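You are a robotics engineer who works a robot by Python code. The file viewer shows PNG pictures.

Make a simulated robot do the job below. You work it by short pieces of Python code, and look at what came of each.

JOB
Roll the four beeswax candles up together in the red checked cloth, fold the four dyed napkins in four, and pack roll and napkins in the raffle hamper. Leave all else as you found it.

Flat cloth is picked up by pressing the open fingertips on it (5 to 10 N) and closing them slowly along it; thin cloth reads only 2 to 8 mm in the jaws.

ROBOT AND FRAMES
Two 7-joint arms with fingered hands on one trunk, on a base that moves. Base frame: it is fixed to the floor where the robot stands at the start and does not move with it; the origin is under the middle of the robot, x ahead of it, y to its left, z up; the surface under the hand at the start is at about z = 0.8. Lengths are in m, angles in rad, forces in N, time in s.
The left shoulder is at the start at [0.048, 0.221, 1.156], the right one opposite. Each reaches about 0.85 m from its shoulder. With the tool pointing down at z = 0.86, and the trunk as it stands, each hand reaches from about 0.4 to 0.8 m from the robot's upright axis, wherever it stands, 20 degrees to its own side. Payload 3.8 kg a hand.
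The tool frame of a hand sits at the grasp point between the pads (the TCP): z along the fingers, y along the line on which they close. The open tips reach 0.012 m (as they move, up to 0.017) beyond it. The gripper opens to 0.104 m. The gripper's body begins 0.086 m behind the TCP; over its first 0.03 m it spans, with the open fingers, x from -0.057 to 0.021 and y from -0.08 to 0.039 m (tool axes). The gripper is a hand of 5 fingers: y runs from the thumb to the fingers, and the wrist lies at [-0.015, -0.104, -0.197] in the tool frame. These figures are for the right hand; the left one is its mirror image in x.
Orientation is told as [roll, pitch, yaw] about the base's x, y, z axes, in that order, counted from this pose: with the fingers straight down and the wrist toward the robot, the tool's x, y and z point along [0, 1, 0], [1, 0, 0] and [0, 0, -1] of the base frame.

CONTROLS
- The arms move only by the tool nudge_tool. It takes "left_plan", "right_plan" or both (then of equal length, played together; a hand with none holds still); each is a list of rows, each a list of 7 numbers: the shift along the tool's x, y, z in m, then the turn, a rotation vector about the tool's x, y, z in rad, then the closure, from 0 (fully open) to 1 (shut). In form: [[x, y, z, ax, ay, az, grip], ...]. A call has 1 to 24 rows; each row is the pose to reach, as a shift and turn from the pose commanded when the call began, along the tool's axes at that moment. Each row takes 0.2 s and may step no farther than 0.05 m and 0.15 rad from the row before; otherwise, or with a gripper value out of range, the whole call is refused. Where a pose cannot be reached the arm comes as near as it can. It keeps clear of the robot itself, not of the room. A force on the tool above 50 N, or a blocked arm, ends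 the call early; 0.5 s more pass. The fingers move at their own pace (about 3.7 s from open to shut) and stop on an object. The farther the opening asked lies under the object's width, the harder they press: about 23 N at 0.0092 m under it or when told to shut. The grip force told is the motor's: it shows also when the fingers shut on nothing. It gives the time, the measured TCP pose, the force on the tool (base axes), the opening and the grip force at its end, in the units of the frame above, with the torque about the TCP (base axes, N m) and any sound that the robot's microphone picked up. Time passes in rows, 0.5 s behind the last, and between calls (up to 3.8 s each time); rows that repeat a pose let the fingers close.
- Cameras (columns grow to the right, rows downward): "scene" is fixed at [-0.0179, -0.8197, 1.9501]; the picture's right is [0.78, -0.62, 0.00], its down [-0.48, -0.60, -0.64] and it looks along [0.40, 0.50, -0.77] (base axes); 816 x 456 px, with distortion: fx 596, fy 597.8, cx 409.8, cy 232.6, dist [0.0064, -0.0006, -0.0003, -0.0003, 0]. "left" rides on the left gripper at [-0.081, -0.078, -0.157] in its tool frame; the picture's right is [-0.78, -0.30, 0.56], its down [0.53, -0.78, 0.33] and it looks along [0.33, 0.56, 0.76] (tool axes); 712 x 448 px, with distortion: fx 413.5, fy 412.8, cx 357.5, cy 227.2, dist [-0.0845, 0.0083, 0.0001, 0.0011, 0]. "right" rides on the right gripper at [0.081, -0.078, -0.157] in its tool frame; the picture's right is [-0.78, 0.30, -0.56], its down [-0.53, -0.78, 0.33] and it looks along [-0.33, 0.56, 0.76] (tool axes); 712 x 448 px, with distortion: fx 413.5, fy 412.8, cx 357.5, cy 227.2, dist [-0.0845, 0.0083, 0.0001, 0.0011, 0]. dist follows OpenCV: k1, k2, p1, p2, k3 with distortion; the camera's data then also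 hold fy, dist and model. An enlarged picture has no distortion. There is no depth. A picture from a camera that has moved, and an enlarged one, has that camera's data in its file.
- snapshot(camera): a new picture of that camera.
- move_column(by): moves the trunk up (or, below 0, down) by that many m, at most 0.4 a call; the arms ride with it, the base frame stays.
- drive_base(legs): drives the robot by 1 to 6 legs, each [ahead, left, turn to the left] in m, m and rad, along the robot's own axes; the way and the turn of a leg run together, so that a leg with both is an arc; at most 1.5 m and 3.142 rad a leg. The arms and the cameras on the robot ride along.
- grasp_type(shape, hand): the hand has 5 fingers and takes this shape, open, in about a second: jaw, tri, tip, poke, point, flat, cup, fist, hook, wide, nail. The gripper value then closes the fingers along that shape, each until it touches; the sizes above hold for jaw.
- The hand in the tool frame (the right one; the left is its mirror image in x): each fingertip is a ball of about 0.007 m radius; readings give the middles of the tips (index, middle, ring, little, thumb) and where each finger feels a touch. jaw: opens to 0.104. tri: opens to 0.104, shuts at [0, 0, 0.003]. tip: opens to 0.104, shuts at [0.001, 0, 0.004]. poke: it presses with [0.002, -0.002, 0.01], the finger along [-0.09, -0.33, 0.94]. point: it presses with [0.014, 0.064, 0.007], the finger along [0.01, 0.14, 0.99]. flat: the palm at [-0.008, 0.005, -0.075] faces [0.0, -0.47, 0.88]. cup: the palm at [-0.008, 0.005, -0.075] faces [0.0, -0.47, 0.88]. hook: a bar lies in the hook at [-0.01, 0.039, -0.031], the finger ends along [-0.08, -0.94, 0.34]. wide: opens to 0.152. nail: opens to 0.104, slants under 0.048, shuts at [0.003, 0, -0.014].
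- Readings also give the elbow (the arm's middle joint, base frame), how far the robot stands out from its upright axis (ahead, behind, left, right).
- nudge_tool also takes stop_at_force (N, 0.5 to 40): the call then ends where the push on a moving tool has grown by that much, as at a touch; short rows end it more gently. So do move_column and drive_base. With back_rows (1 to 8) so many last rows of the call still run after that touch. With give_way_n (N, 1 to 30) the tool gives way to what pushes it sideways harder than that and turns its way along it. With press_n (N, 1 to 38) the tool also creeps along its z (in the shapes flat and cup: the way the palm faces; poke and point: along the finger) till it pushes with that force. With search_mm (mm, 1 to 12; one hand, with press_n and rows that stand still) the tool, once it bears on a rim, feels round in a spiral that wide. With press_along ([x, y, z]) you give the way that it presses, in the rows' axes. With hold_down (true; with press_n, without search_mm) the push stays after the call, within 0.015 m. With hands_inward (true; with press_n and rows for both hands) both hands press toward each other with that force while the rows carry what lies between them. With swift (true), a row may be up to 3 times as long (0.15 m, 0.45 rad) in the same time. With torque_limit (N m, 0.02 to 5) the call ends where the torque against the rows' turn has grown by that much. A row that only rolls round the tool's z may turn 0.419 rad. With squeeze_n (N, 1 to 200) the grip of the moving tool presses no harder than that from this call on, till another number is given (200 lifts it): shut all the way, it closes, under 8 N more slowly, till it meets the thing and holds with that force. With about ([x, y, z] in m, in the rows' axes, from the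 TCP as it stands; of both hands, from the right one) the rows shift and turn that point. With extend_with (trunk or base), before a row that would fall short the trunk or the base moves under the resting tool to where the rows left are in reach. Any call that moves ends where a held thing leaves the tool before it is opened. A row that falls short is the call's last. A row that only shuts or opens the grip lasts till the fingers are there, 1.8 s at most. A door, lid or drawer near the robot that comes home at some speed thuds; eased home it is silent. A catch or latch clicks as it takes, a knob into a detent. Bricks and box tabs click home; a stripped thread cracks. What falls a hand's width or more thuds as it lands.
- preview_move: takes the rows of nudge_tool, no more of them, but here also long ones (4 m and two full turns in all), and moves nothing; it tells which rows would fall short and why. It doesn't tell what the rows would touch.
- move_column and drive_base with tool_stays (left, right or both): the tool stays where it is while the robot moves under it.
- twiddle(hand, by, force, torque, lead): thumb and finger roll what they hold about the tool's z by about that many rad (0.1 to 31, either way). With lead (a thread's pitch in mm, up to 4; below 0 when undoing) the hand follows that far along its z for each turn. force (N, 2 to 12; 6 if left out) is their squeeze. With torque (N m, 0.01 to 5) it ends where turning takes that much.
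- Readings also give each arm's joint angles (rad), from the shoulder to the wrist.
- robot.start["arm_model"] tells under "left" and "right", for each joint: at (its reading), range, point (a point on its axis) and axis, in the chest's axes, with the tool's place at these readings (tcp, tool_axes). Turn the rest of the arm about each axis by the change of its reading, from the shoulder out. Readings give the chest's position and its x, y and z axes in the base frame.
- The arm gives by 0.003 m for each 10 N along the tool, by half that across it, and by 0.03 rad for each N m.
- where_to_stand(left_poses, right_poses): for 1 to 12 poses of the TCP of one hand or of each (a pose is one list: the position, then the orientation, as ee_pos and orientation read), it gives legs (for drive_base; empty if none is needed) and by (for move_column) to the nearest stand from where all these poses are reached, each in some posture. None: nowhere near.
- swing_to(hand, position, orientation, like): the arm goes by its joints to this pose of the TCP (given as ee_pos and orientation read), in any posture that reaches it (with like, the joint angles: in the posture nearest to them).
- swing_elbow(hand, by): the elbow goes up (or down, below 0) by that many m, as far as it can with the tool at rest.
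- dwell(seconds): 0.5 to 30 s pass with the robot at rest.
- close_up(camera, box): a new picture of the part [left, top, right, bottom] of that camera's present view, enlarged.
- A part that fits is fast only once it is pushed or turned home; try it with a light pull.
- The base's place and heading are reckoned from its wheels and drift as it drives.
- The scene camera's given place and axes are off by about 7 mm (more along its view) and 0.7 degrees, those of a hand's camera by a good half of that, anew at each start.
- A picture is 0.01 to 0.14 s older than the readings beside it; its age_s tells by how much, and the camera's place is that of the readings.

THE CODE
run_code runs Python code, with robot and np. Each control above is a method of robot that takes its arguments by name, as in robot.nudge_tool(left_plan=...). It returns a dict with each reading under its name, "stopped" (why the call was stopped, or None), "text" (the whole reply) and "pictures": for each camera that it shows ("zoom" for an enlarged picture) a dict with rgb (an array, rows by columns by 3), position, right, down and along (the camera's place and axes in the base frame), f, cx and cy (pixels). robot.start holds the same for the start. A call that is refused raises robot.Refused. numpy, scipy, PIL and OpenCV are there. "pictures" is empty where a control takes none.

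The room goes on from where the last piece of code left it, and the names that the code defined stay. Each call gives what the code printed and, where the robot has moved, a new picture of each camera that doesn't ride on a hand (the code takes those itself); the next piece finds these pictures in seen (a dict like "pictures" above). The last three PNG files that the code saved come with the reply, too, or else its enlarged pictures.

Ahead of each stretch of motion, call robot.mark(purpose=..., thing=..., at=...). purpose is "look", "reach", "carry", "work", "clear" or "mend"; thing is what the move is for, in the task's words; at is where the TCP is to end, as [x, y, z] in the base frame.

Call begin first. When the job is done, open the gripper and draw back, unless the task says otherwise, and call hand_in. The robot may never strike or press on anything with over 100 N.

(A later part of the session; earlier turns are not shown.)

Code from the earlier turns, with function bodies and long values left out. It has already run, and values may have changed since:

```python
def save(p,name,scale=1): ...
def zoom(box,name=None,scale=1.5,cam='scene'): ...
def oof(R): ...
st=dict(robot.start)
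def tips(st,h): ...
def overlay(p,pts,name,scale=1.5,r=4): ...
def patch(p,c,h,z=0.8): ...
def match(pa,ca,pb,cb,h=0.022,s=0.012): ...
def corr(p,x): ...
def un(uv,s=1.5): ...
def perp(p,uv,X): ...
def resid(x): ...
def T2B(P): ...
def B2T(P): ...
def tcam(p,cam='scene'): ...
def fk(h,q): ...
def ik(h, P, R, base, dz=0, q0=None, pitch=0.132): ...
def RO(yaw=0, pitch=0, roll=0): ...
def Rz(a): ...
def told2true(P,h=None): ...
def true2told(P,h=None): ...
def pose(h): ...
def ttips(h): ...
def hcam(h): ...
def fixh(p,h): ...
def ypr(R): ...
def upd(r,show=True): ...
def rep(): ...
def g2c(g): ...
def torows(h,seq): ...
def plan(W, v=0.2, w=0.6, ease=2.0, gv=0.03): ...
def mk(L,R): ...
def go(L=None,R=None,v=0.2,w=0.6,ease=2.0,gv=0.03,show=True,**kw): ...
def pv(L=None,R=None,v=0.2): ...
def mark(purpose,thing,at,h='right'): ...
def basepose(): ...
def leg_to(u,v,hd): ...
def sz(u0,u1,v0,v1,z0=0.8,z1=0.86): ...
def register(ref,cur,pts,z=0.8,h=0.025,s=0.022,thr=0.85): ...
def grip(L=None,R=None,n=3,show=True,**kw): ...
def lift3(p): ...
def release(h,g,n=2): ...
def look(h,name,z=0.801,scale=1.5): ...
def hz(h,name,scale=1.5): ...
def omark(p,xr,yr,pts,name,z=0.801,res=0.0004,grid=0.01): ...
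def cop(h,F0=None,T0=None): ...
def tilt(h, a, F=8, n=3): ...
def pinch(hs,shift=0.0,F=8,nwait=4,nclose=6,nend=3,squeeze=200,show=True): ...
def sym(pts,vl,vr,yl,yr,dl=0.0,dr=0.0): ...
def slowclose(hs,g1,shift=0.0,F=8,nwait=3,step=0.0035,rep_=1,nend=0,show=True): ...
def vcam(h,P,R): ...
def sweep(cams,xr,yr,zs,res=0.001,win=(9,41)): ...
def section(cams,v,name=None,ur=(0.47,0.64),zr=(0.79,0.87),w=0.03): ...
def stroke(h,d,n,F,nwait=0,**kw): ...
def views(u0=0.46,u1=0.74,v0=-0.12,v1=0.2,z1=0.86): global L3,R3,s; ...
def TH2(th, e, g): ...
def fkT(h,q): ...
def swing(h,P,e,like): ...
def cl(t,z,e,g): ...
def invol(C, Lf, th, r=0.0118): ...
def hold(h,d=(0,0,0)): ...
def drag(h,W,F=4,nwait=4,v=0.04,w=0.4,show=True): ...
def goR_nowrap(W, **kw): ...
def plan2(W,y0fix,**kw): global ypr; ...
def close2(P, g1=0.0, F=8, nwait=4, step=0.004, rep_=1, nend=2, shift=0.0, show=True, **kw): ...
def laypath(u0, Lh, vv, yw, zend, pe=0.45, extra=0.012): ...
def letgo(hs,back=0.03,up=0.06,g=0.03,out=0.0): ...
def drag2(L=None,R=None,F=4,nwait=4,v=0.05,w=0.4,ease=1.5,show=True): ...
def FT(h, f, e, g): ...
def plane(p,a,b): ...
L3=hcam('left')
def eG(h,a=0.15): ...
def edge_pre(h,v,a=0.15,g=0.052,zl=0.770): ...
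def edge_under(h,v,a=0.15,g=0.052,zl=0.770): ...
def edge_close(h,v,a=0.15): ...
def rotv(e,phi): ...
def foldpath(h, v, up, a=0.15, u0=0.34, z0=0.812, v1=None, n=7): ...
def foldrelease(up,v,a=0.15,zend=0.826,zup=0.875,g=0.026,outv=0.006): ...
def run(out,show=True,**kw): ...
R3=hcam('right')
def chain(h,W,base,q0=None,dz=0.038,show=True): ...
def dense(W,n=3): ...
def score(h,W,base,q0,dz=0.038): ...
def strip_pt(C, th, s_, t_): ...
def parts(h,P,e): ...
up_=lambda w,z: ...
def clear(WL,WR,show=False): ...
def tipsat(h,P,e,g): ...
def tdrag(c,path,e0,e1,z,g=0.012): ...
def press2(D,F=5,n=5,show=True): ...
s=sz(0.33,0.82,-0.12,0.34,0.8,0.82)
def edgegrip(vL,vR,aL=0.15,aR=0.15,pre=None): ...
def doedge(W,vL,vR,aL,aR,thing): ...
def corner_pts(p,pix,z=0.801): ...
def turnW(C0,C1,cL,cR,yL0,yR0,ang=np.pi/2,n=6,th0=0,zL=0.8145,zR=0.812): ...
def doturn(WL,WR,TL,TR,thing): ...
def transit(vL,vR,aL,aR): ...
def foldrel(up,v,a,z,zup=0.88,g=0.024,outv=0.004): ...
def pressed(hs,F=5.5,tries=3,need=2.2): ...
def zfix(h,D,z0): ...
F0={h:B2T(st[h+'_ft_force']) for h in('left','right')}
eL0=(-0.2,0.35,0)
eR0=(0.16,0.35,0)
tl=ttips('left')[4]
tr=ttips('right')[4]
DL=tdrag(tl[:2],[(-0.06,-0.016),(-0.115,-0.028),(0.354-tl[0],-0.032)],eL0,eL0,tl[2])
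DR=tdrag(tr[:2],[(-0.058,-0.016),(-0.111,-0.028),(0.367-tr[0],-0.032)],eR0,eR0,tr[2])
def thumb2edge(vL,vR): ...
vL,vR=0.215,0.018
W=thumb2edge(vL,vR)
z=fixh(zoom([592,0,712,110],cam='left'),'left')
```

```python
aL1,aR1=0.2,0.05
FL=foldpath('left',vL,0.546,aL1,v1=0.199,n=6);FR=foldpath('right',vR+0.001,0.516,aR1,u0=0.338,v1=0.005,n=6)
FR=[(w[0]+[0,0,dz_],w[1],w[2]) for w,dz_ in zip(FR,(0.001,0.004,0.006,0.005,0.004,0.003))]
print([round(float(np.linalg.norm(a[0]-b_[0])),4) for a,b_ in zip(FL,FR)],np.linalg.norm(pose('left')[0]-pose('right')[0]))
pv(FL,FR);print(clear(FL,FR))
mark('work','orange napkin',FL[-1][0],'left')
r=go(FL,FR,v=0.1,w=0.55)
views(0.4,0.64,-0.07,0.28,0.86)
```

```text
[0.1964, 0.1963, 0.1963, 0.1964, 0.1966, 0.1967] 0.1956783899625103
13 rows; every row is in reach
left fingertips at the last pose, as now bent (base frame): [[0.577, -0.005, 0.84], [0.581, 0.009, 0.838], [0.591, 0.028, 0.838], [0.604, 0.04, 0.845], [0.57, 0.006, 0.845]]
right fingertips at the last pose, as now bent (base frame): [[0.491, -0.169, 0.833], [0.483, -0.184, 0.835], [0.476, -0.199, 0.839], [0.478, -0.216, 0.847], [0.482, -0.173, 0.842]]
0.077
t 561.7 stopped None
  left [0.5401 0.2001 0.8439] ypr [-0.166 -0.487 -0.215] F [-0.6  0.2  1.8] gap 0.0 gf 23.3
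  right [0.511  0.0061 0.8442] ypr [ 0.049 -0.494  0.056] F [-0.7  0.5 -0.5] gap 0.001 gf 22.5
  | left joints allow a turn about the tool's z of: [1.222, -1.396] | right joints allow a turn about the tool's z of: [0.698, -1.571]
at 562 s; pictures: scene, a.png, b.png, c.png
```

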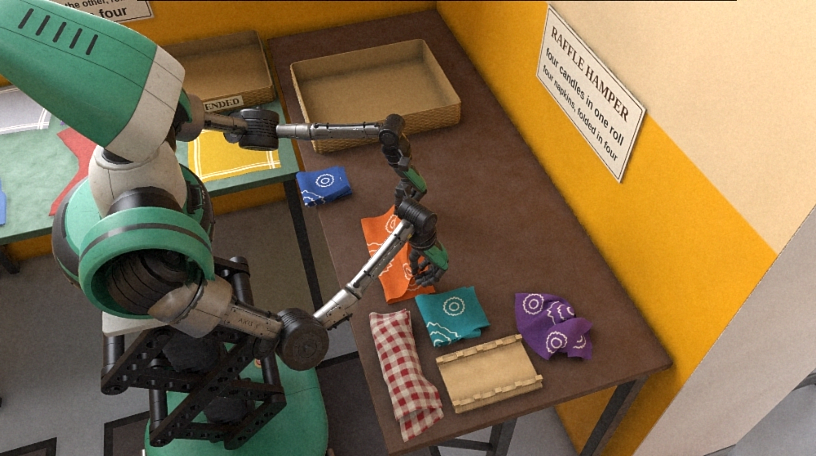

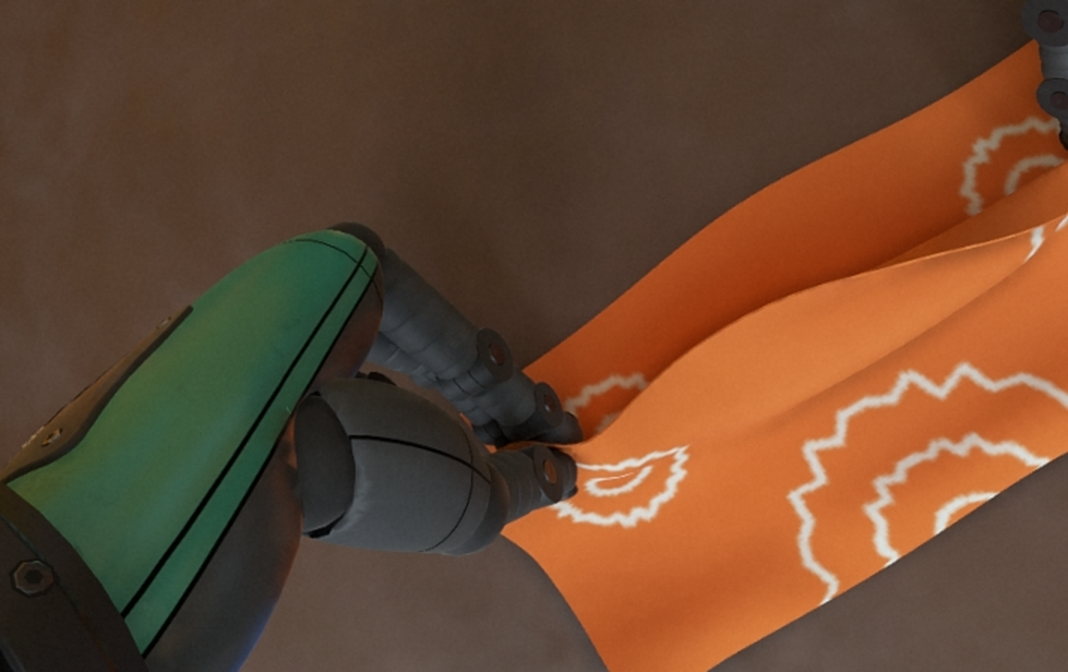

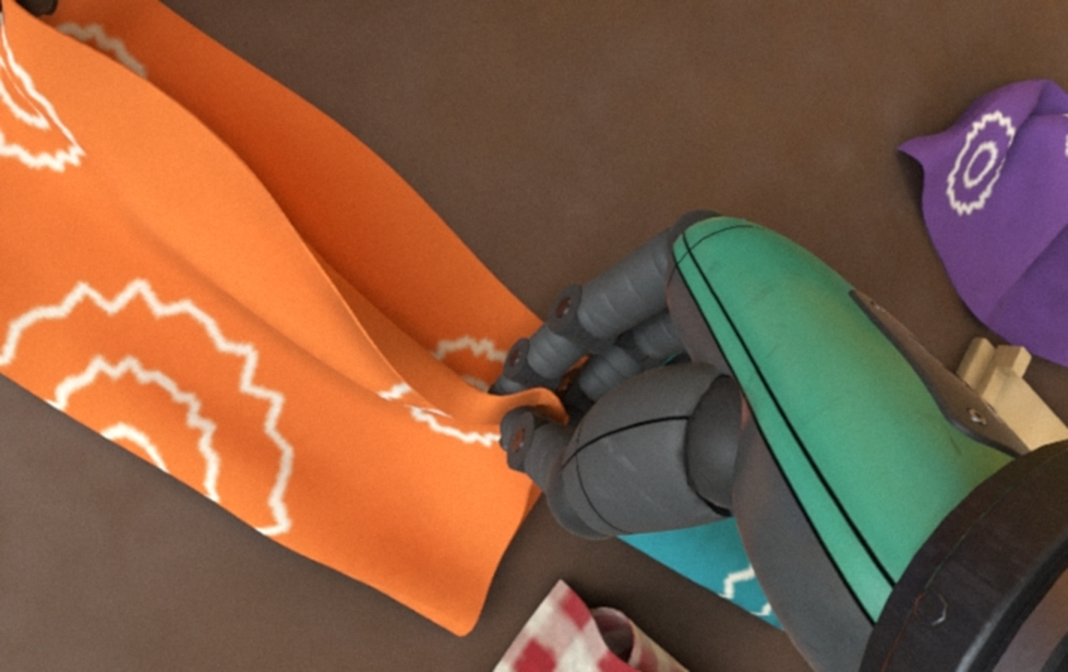

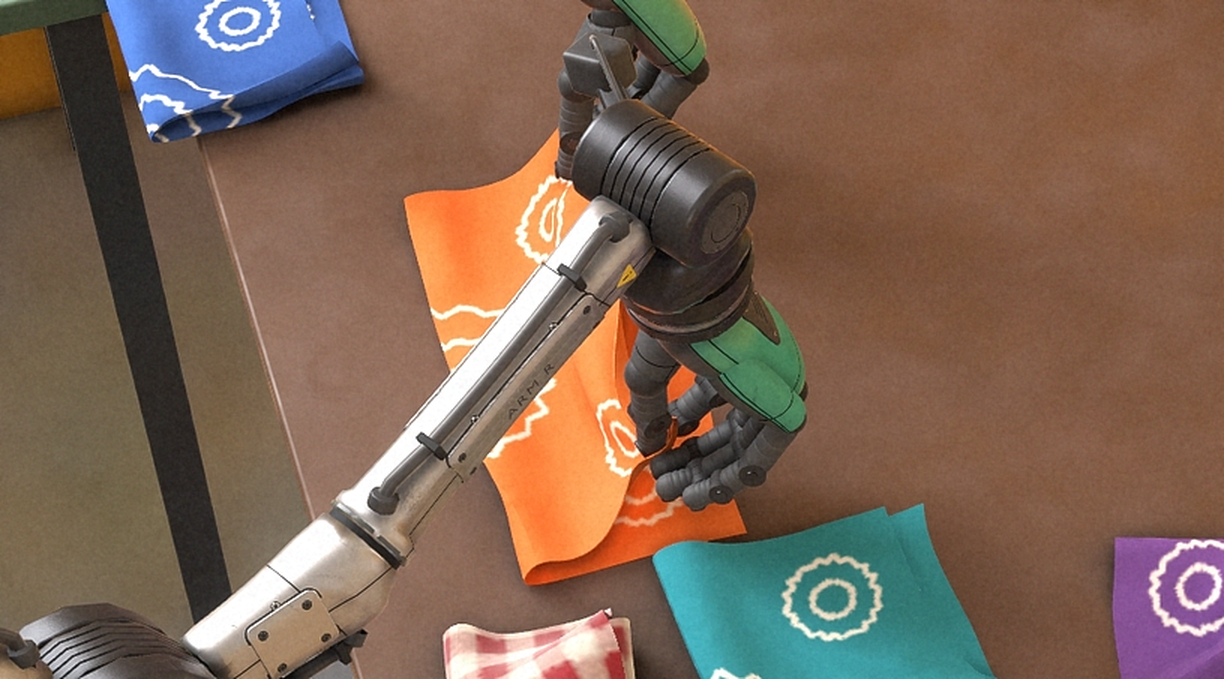

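```python
def foldrel(up,v,a,z,zup=0.88,g=0.026,outv=(0.004,0.004)):
    W={}
    for h,o in zip(('left','right'),outv):
        e=rotv(eG(h,a[h]),-1.25);sg=1 if h=='left' else -1
        P=np.array([up[h],v[h],z[h]]);W[h]=[(P,e,0.0),(P+[0.001,0,0.005],e,0.022),(P+[0.018,sg*o,0.022],e,g),(np.r_[P[0]+0.021,P[1]+sg*o*2,zup],rotv(eG(h,a[h]),-1.1),g)]
    return W
W=foldrel({'left':0.547,'right':0.519},{'left':0.199,'right':0.0045},{'left':aL1,'right':aR1},{'left':0.829,'right':0.829},outv=(0.004,0.0))
print(tipsat('right',*W['right'][1]))
mark('clear','orange napkin',W['left'][-1][0],'left')
r=go(W['left'],W['right'],v=[0.04,0.05,0.06,0.1],gv=0.021)
views(0.4,0.64,-0.07,0.28,0.83)
omark(L3,(0.4,0.62),(-0.06,0.27),[],'a.png',z=0.804,res=0.0004,grid=0.02);omark(R3,(0.4,0.62),(-0.06,0.27),[],'b.png',z=0.803,res=0.0004,grid=0.02)
```

```text
[[ 0.5339  0.0113  0.8223]
 [ 0.534  -0.0057  0.8214]
 [ 0.5371 -0.022   0.8236]
 [ 0.5446 -0.0374  0.8343]
 [ 0.502   0.0039  0.8406]]
t 565.3 stopped None
  left [0.5678 0.207  0.8794] ypr [-0.153 -0.337 -0.189] F [-0.3  0.2  1.8] gap 0.0265 gf 0.1
  right [0.5403 0.0044 0.8797] ypr [ 0.033 -0.353  0.042] F [-0.3  0.2 -0.3] gap 0.025 gf 0.0
  | left joints allow a turn about the tool's z of: [1.222, -1.571] | right joints allow a turn about the tool's z of: [1.571, -1.745]
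at 565 s; pictures: scene, c.png, a.png, b.png
```

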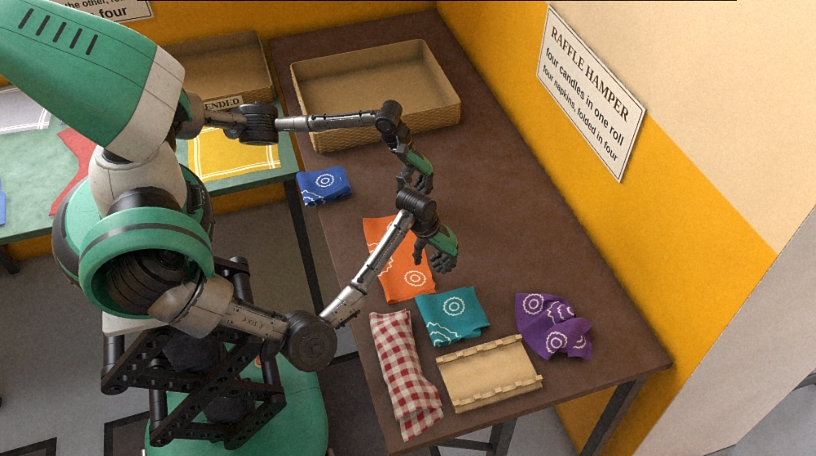

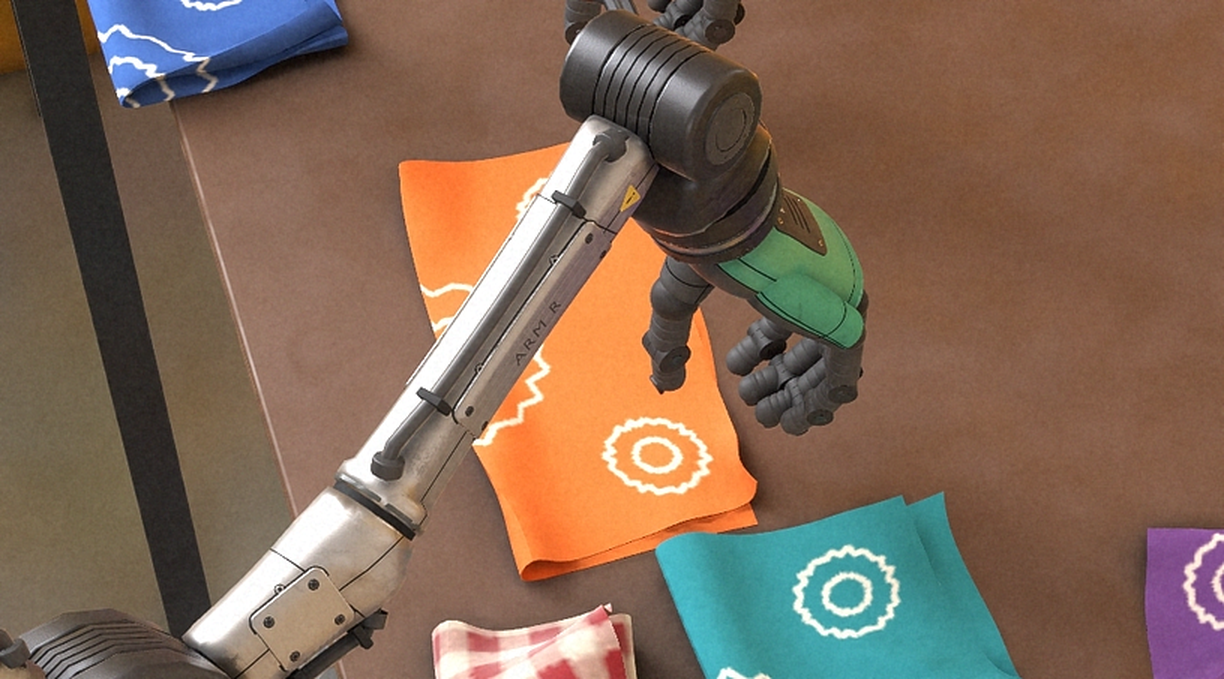

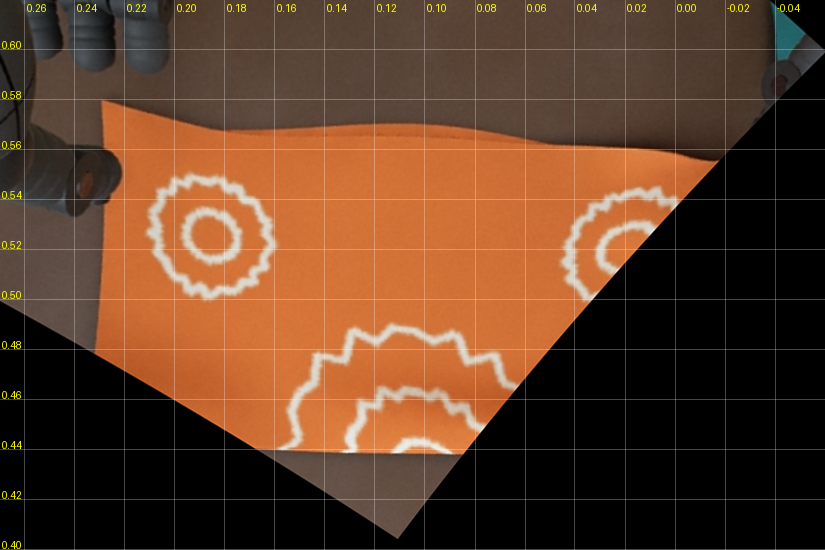

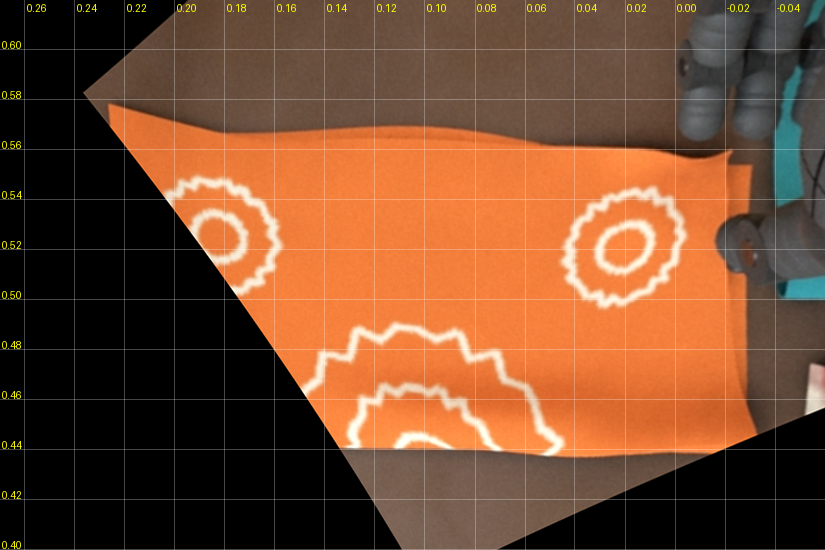

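```python
def turnW(Cs,cL,cR,yL0,yR0,ang=np.pi/2,th0=0,zL=0.8125,zR=0.8105):
    L=[];R=[];n=len(Cs)-1
    for k,C in enumerate(Cs):
        th=ang*k/n
        eL=(yL0+th,-0.14,0);eR=(yR0+th,-0.14,0)
        L.append((FT('left',(*strip_pt(C,th0+th,*cL),zL),eL,0.03),eL,0.03));R.append((FT('right',(*strip_pt(C,th0+th,*cR),zR),eR,0.03),eR,0.03))
    return L,R
Cs=[(0.502,0.10),(0.494,0.117),(0.485,0.124),(0.476,0.125),(0.467,0.124),(0.459,0.122),(0.4515,0.12)]
cL=(0.087,-0.023);cR=(-0.088,0.022)
TL,TR=turnW(Cs,cL,cR,-1.38,-0.2,ang=np.pi/2+0.045,th0=-0.045)
WL=[((0.52,0.22,0.872),(-0.8,-0.22,-0.07),0.03),up_(TL[0],0.024),TL[0]];WR=[((0.52,0.01,0.865),(-0.08,-0.24,0.02),0.03),up_(TR[0],0.02),TR[0]]
pv(L=WL+TL[1:],R=WR+TR[1:]);print(clear(WL+TL[1:],WR+TR[1:]));print(tipsat('right',*TR[0]))
```

```text
30 rows; every row is in reach
left fingertips at the last pose, as now bent (base frame): [[0.376, -0.042, 0.813], [0.378, -0.026, 0.813], [0.381, -0.009, 0.817], [0.387, 0.005, 0.828], [0.337, -0.032, 0.82]]
right fingertips at the last pose, as now bent (base frame): [[0.547, -0.051, 0.808], [0.562, -0.06, 0.808], [0.577, -0.067, 0.812], [0.592, -0.071, 0.824], [0.532, -0.09, 0.815]]
0.085
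[[ 0.5213  0.0197  0.8109]
 [ 0.5179  0.0031  0.8106]
 [ 0.5162 -0.0132  0.8144]
 [ 0.5156 -0.0284  0.8282]
 [ 0.4766  0.0227  0.8181]]
at 565 s; pictures: scene
```

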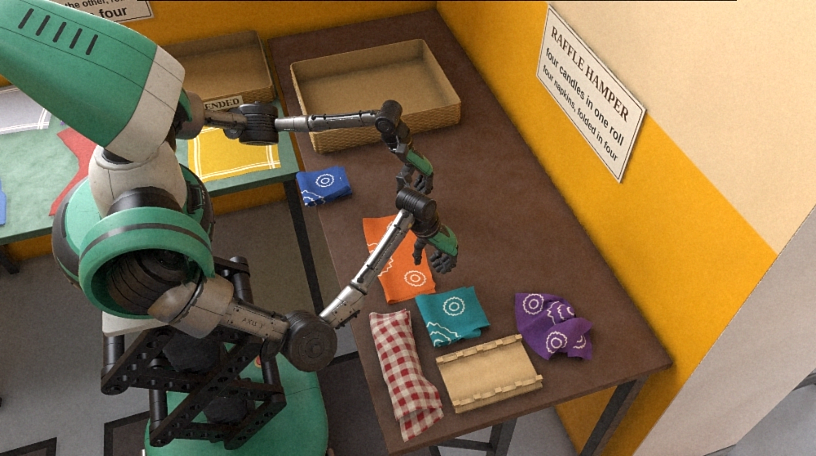

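```python
def doturn(WL,WR,TL,TR,thing):
    global F0
    mark('reach',thing,TL[0][0],'left')
    r=go(WL,WR,v=[0.15,0.15,0.06],w=0.8,show=False)
    if r['stopped']: return r
    F0={h:B2T(st[h+'_ft_force']) for h in('left','right')};print(F0)
    F0={'left':np.array([0,0,min(F0['left'][2],1.9)]),'right':np.array([0,0,min(F0['right'][2],0)])}
    mark('work',thing,TL[-1][0],'left')
    if pressed(['left','right']):
        r=drag2(zfix('left',TL[1:],TL[0][0][2]),zfix('right',TR[1:],TR[0][0][2]),F=5.5,nwait=0,v=0.05,w=0.45)
    return r
r=doturn(WL,WR,TL,TR,'orange napkin')
views(0.3,0.62,-0.05,0.28,0.82)
omark(L3,(0.29,0.62),(0.01,0.23),[],'a.png',z=0.803,res=0.0004,grid=0.02)
omark(R3,(0.29,0.62),(0.01,0.23),[],'b.png',z=0.802,res=0.0004,grid=0.02)
```

```text
{'left': array([-0.3064,  0.5255,  1.9   ]), 'right': array([ 0.058,  0.129, -0.6  ])}
t 575.3 stopped None
  left [0.3437 0.0907 0.8163] ypr [ 0.239 -0.135  0.005] F [-0.3  1.3  6.2] gap 0.0297 gf 0.1
  right [0.5336 0.1209 0.8134] ypr [ 1.405 -0.141  0.   ] F [ 0.6 -1.5  6. ] gap 0.0297 gf 0.0
  | left joints allow a turn about the tool's z of: [3.142, -0.349] | right joints allow a turn about the tool's z of: [1.92, -0.524]
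at 575 s; pictures: scene, c.png, a.png, b.png
```

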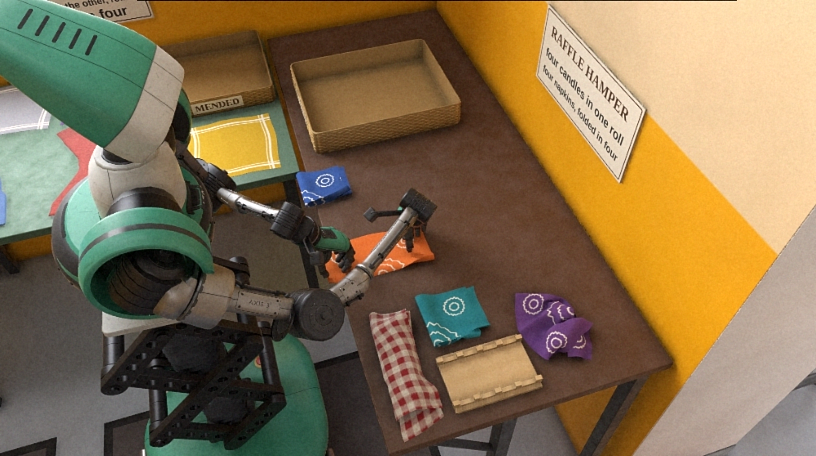

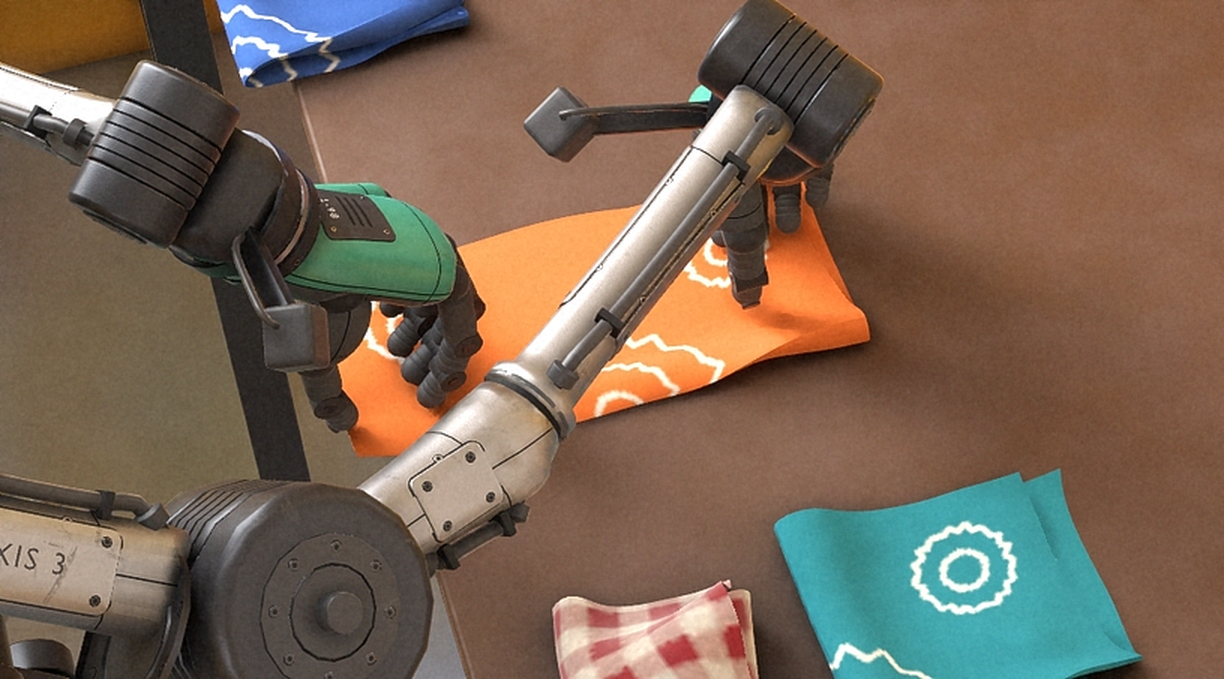

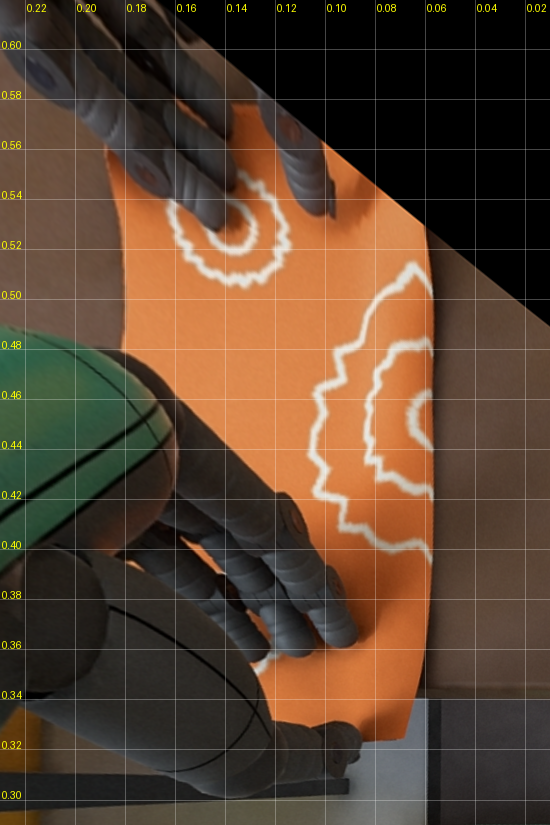

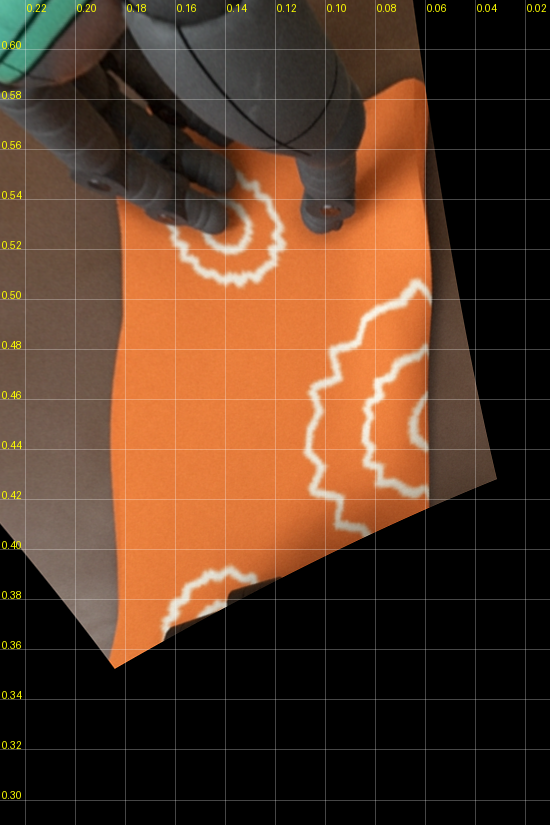

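```python
aL=aR=0.47;vL,vR=0.170,0.084
WL,WR=transit(vL,vR,aL,aR)
pL=edge_pre('left',vL,aL);pR=edge_pre('right',vR,aR)
pv(WL+pL[1:],WR+pR[1:]);c_=clear(WL+pL[1:],WR+pR[1:]);print(c_)
if c_>0.058:
    mark('reach','orange napkin',edge_close('left',vL,aL)[-1][0],'left')
    r=go(WL,WR,v=[0.08,0.16,0.16,0.1],w=0.7)
    views(0.3,0.62,-0.02,0.24,0.82)
    omark(s,(0.29,0.62),(0.01,0.23),[(0.339,vL),(0.337,vR)],'a.png',z=0.802,res=0.0004,grid=0.02)
```

```text
14 rows; every row is in reach
left fingertips at the last pose, as now bent (base frame): [[0.372, 0.021, 0.805], [0.384, 0.032, 0.805], [0.395, 0.046, 0.808], [0.4, 0.06, 0.819], [0.353, 0.05, 0.776]]
right fingertips at the last pose, as now bent (base frame): [[0.355, -0.018, 0.802], [0.357, -0.034, 0.802], [0.356, -0.052, 0.805], [0.352, -0.067, 0.816], [0.322, -0.028, 0.773]]
0.064
t 578.9 stopped None
  left [0.3245 0.1586 0.8338] ypr [-0.471  0.676  0.   ] F [-0.2  1.   1.9] gap 0.0505 gf 0.0
  right [0.3241 0.0932 0.8339] ypr [0.48  0.667 0.   ] F [-0.2  0.2 -1. ] gap 0.051 gf 0.0
  | left joints allow a turn about the tool's z of: [1.047, -1.571] | right joints allow a turn about the tool's z of: [0.0, -5.061]
at 579 s; pictures: scene, b.png, c.png, a.png
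```

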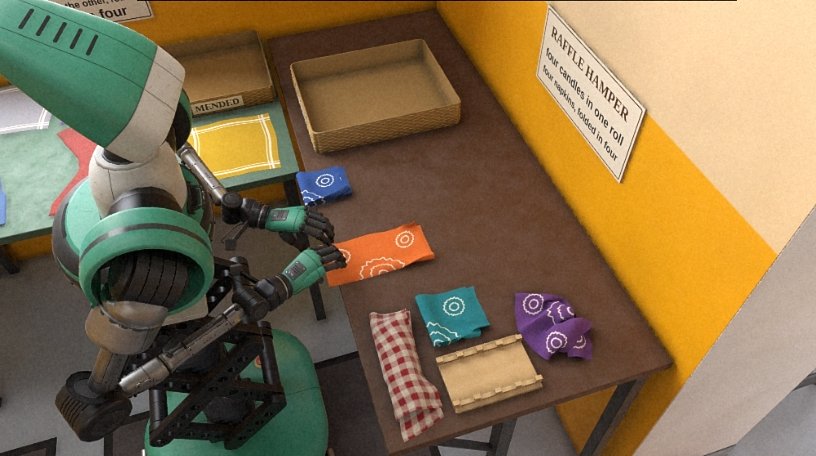

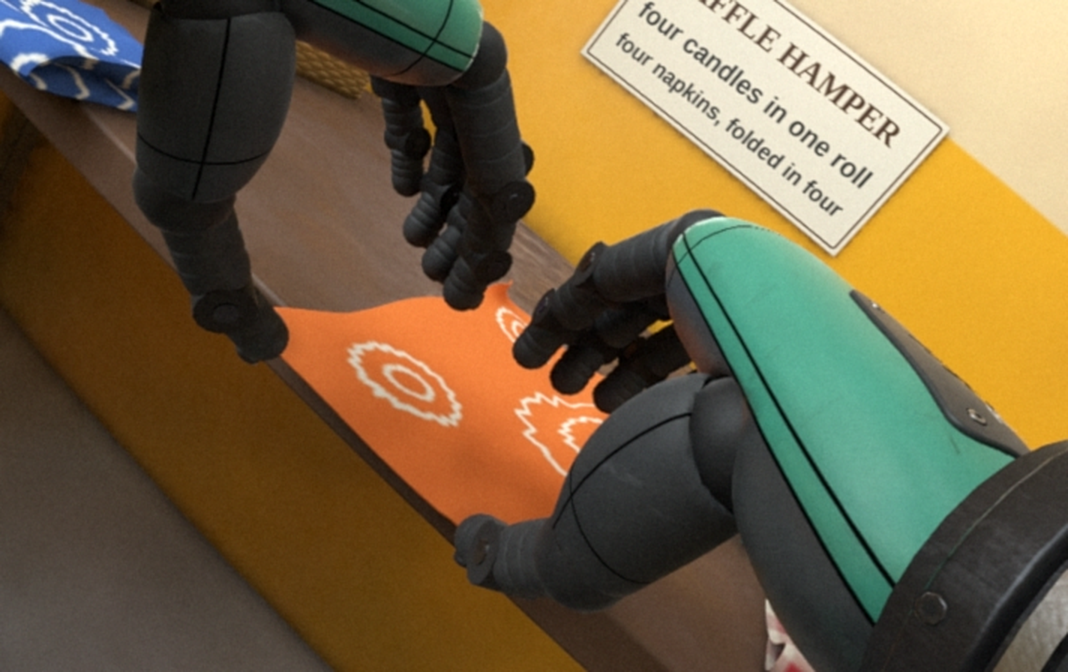

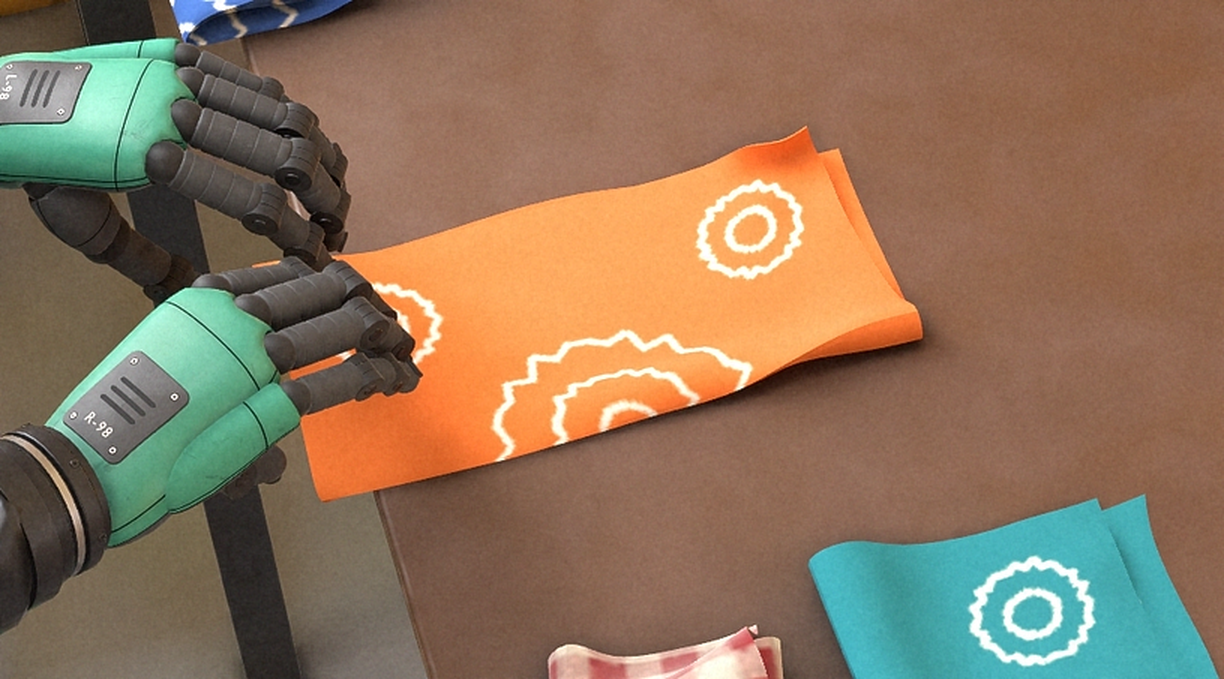

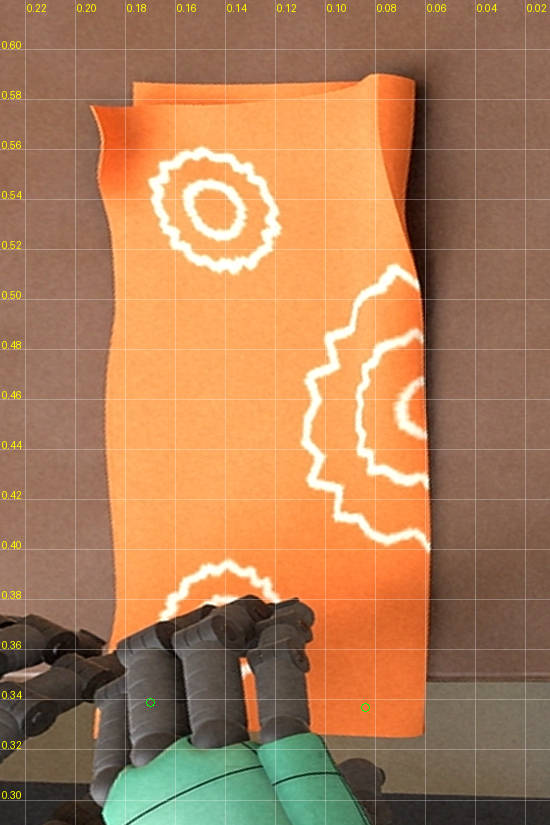

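```python
vL,vR=0.169,0.082;UT={'left':0.3345,'right':0.333}
pL=edge_pre('left',vL,aL);pR=edge_pre('right',vR,aR)
W={'left':pL[1:]+edge_under('left',vL,aL),'right':pR[1:]+edge_under('right',vR,aR)}
r=doedge(W,vL,vR,aL,aR,'orange napkin')
views(0.3,0.62,-0.02,0.24,0.84)
omark(s,(0.29,0.62),(0.01,0.23),[(0.339,vL),(0.337,vR)],'c.png',z=0.802,res=0.0004,grid=0.02)
```

```text
t 580.9 stopped None
  left [0.3544 0.1588 0.8185] ypr [-0.469  0.75  -0.   ] F [-0.4  0.9  1.7] gap 0.05 gf 0.0
  right [0.3535 0.0924 0.8183] ypr [0.471 0.752 0.002] F [-0.5  0.5 -1.2] gap 0.05 gf 0.0
  | left joints allow a turn about the tool's z of: [1.745, -1.745] | right joints allow a turn about the tool's z of: [0.0, -5.236]
t 584.8 stopped None
  left [0.3382 0.1676 0.8157] ypr [-0.47  0.75 -0.  ] F [-0.3  0.6  2.4] gap 0.0 gf 23.0
  right [0.3364 0.0838 0.8142] ypr [ 0.463  0.752 -0.   ] F [-0.3  0.8  0.5] gap 0.0 gf 22.8
  | left_mean force: [-0.11, 0.68, 2.33] | right_mean force: [-0.09, 0.85, 0.41] | left joints allow a turn about the tool's z of: [1.047, -1.745] | right joints allow a turn about the tool's z of: [0.175, -5.236]
at 585 s; pictures: scene, a.png, b.png, c.png
```

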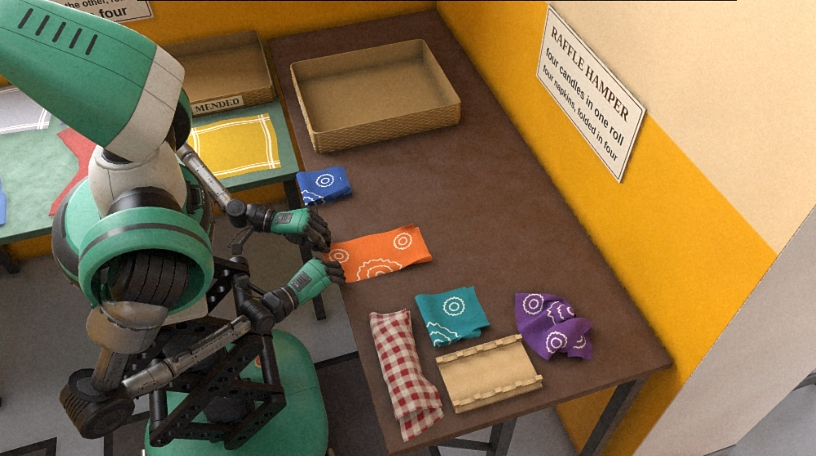

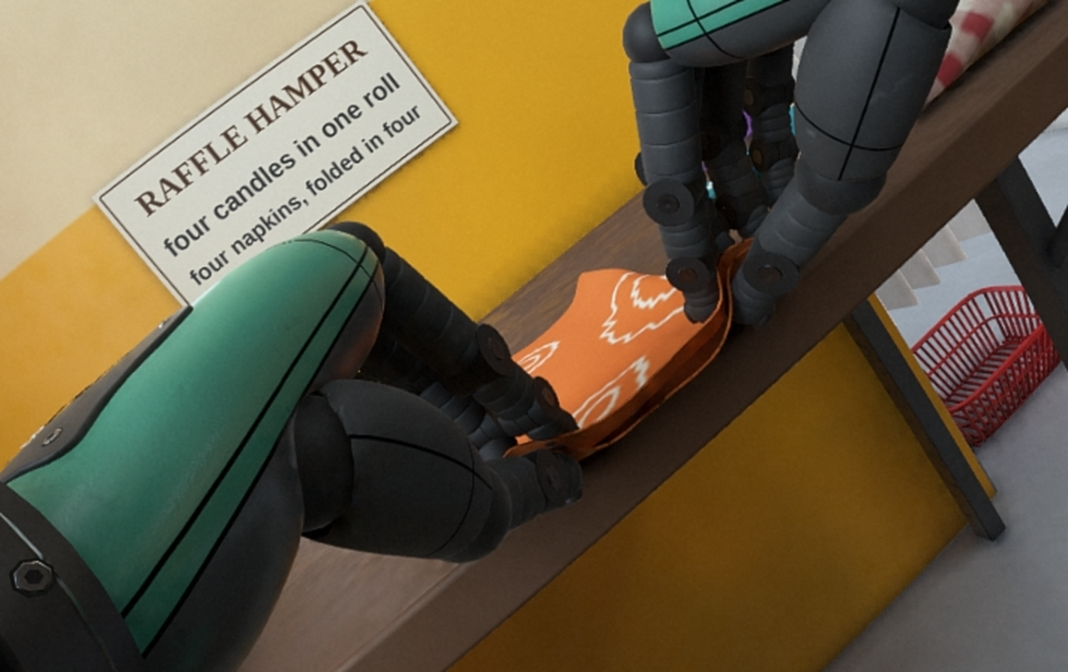

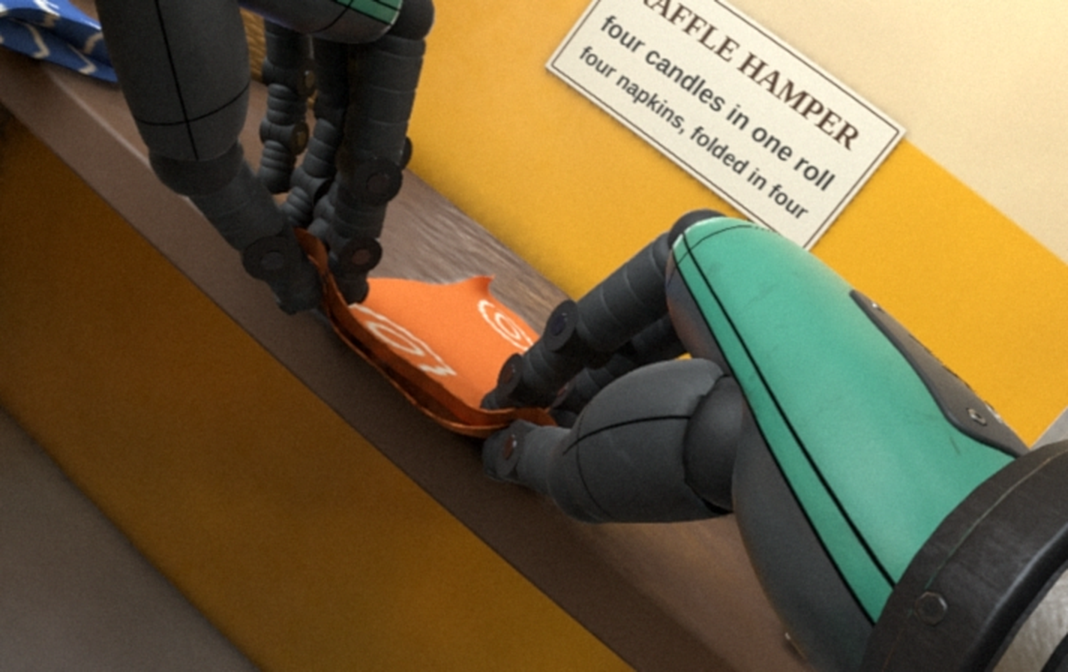

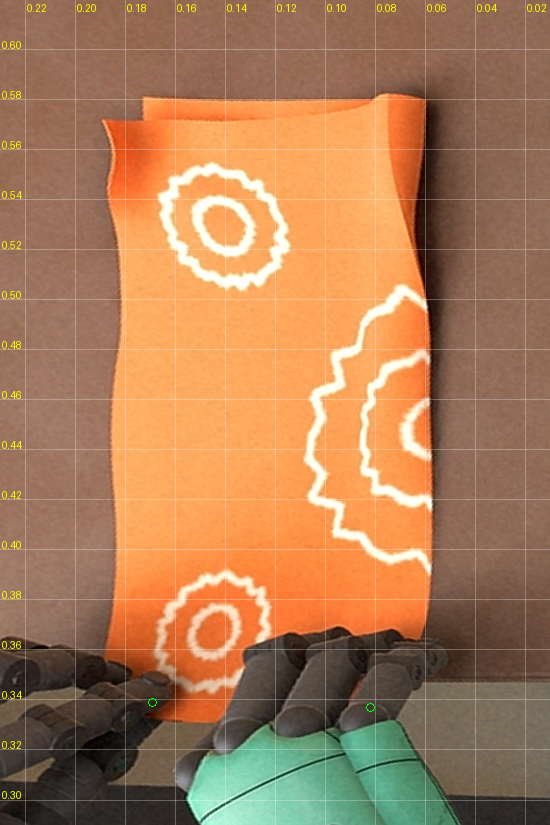

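```python
FL=foldpath('left',vL,0.537,aL,u0=0.339,v1=vL-0.001,n=6);FR=foldpath('right',vR+0.001,0.539,aR,u0=0.338,v1=vR,n=6)
W=foldrel({'left':0.538,'right':0.540},{'left':vL-0.001,'right':vR},{'left':aL,'right':aR},{'left':0.833,'right':0.835})
pv(FL+W['left'],FR+W['right']);print(clear(FL+W['left'],FR+W['right']))
mark('work','orange napkin',W['left'][0][0],'left')
r=go(FL,FR,v=0.1,w=0.55)
views(0.4,0.64,-0.02,0.24,0.86)
omark(L3,(0.42,0.62),(0.01,0.23),[],'c.png',z=0.803,res=0.0003,grid=0.02)
```

```text
18 rows; every row is in reach
left fingertips at the last pose, as now bent (base frame): [[0.586, -0.035, 0.877], [0.593, -0.018, 0.871], [0.603, -0.005, 0.868], [0.618, 0.007, 0.872], [0.58, -0.023, 0.879]]
right fingertips at the last pose, as now bent (base frame): [[0.558, -0.115, 0.875], [0.555, -0.133, 0.868], [0.55, -0.149, 0.865], [0.553, -0.167, 0.87], [0.547, -0.122, 0.876]]
0.086
t 588.5 stopped None
  left [0.5312 0.1683 0.8423] ypr [-0.379 -0.415 -0.496] F [-0.4 -1.7  2.4] gap 0.0 gf 22.8
  right [0.5334 0.0822 0.8424] ypr [ 0.377 -0.416  0.487] F [-1.   3.  -0.9] gap 0.0 gf 22.6
  | left joints allow a turn about the tool's z of: [1.047, -1.571] | right joints allow a turn about the tool's z of: [1.396, -1.047]
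at 589 s; pictures: scene, a.png, b.png, c.png
```

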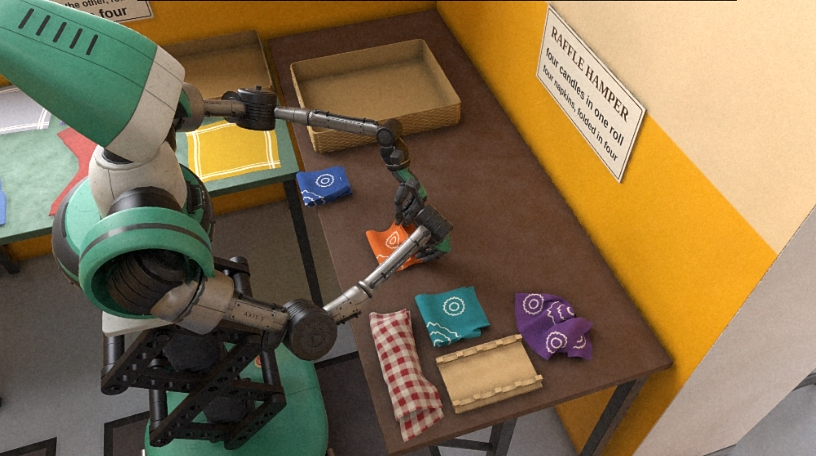

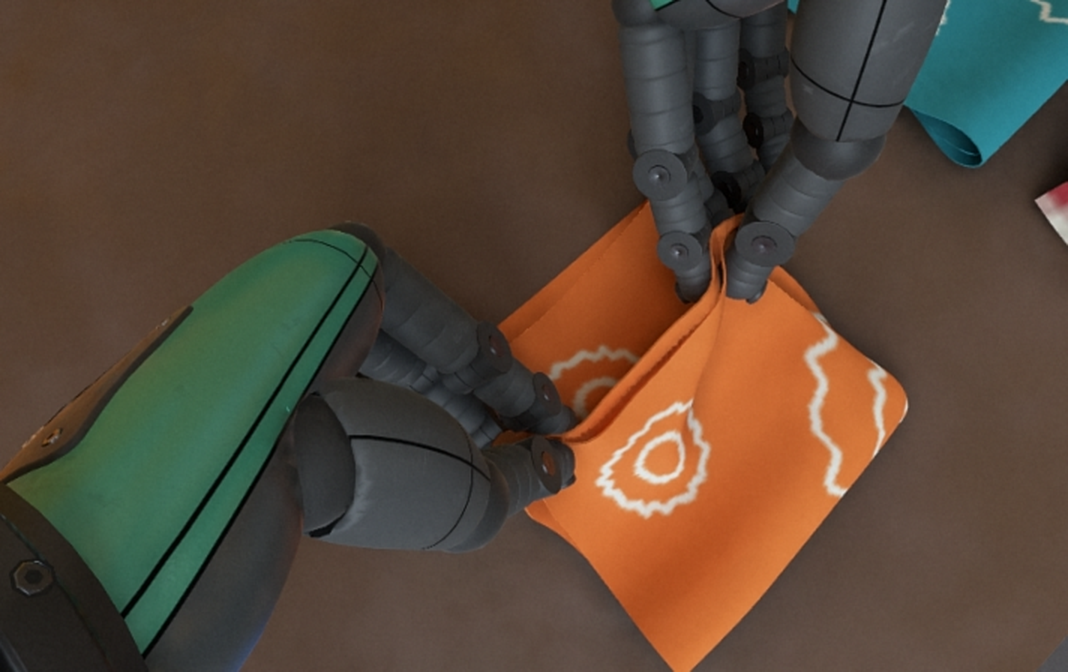

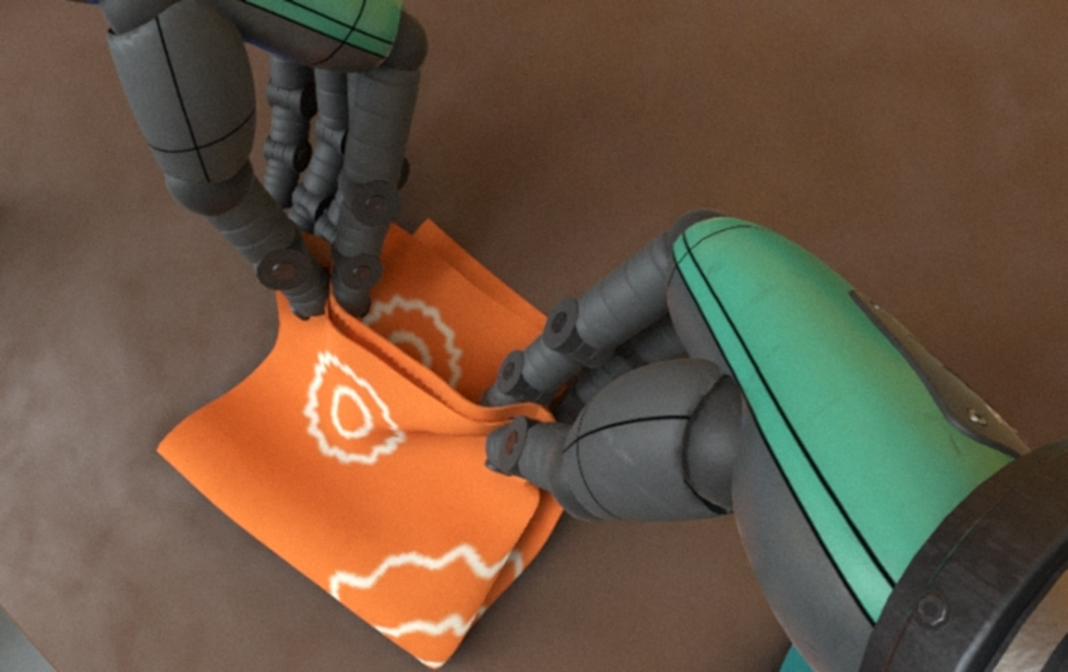

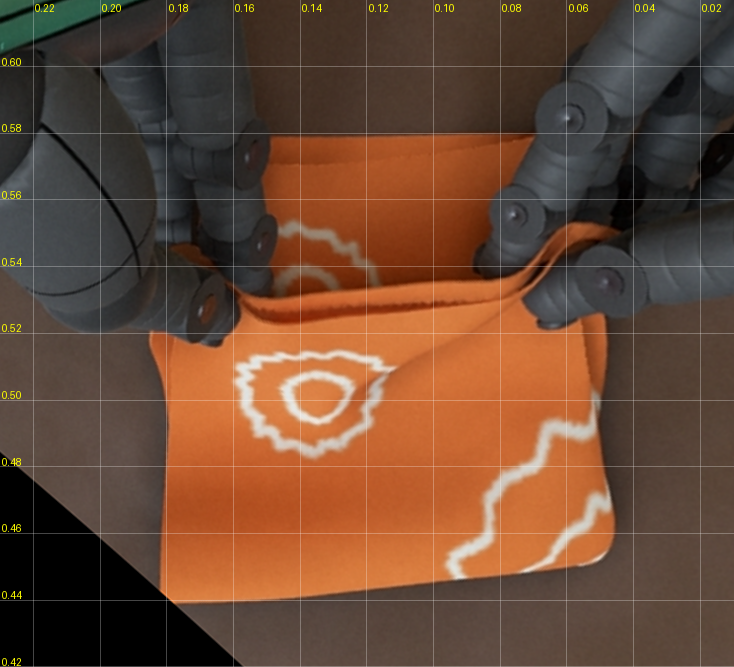

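```python
W=foldrel({'left':0.546,'right':0.542},{'left':vL-0.001,'right':vR},{'left':aL,'right':aR},{'left':0.833,'right':0.835})
mark('clear','orange napkin',W['left'][-1][0],'left')
r=go(W['left'],W['right'],v=[0.04,0.05,0.06,0.1],gv=0.021)
views(0.4,0.64,-0.02,0.24,0.83)
omark(L3,(0.42,0.62),(0.01,0.23),[],'a.png',z=0.807,res=0.0003,grid=0.02)
```

```text
t 592.0 stopped None
  left [0.5675 0.1762 0.8798] ypr [-0.345 -0.272 -0.427] F [-0.9  0.6  1.6] gap 0.0253 gf 0.1
  right [0.5636 0.0729 0.8794] ypr [ 0.35  -0.273  0.433] F [-0.4  0.4 -0.7] gap 0.0267 gf 0.0
  | left joints allow a turn about the tool's z of: [1.047, -1.571] | right joints allow a turn about the tool's z of: [1.571, -1.047]
at 592 s; pictures: scene, b.png, c.png, a.png
```

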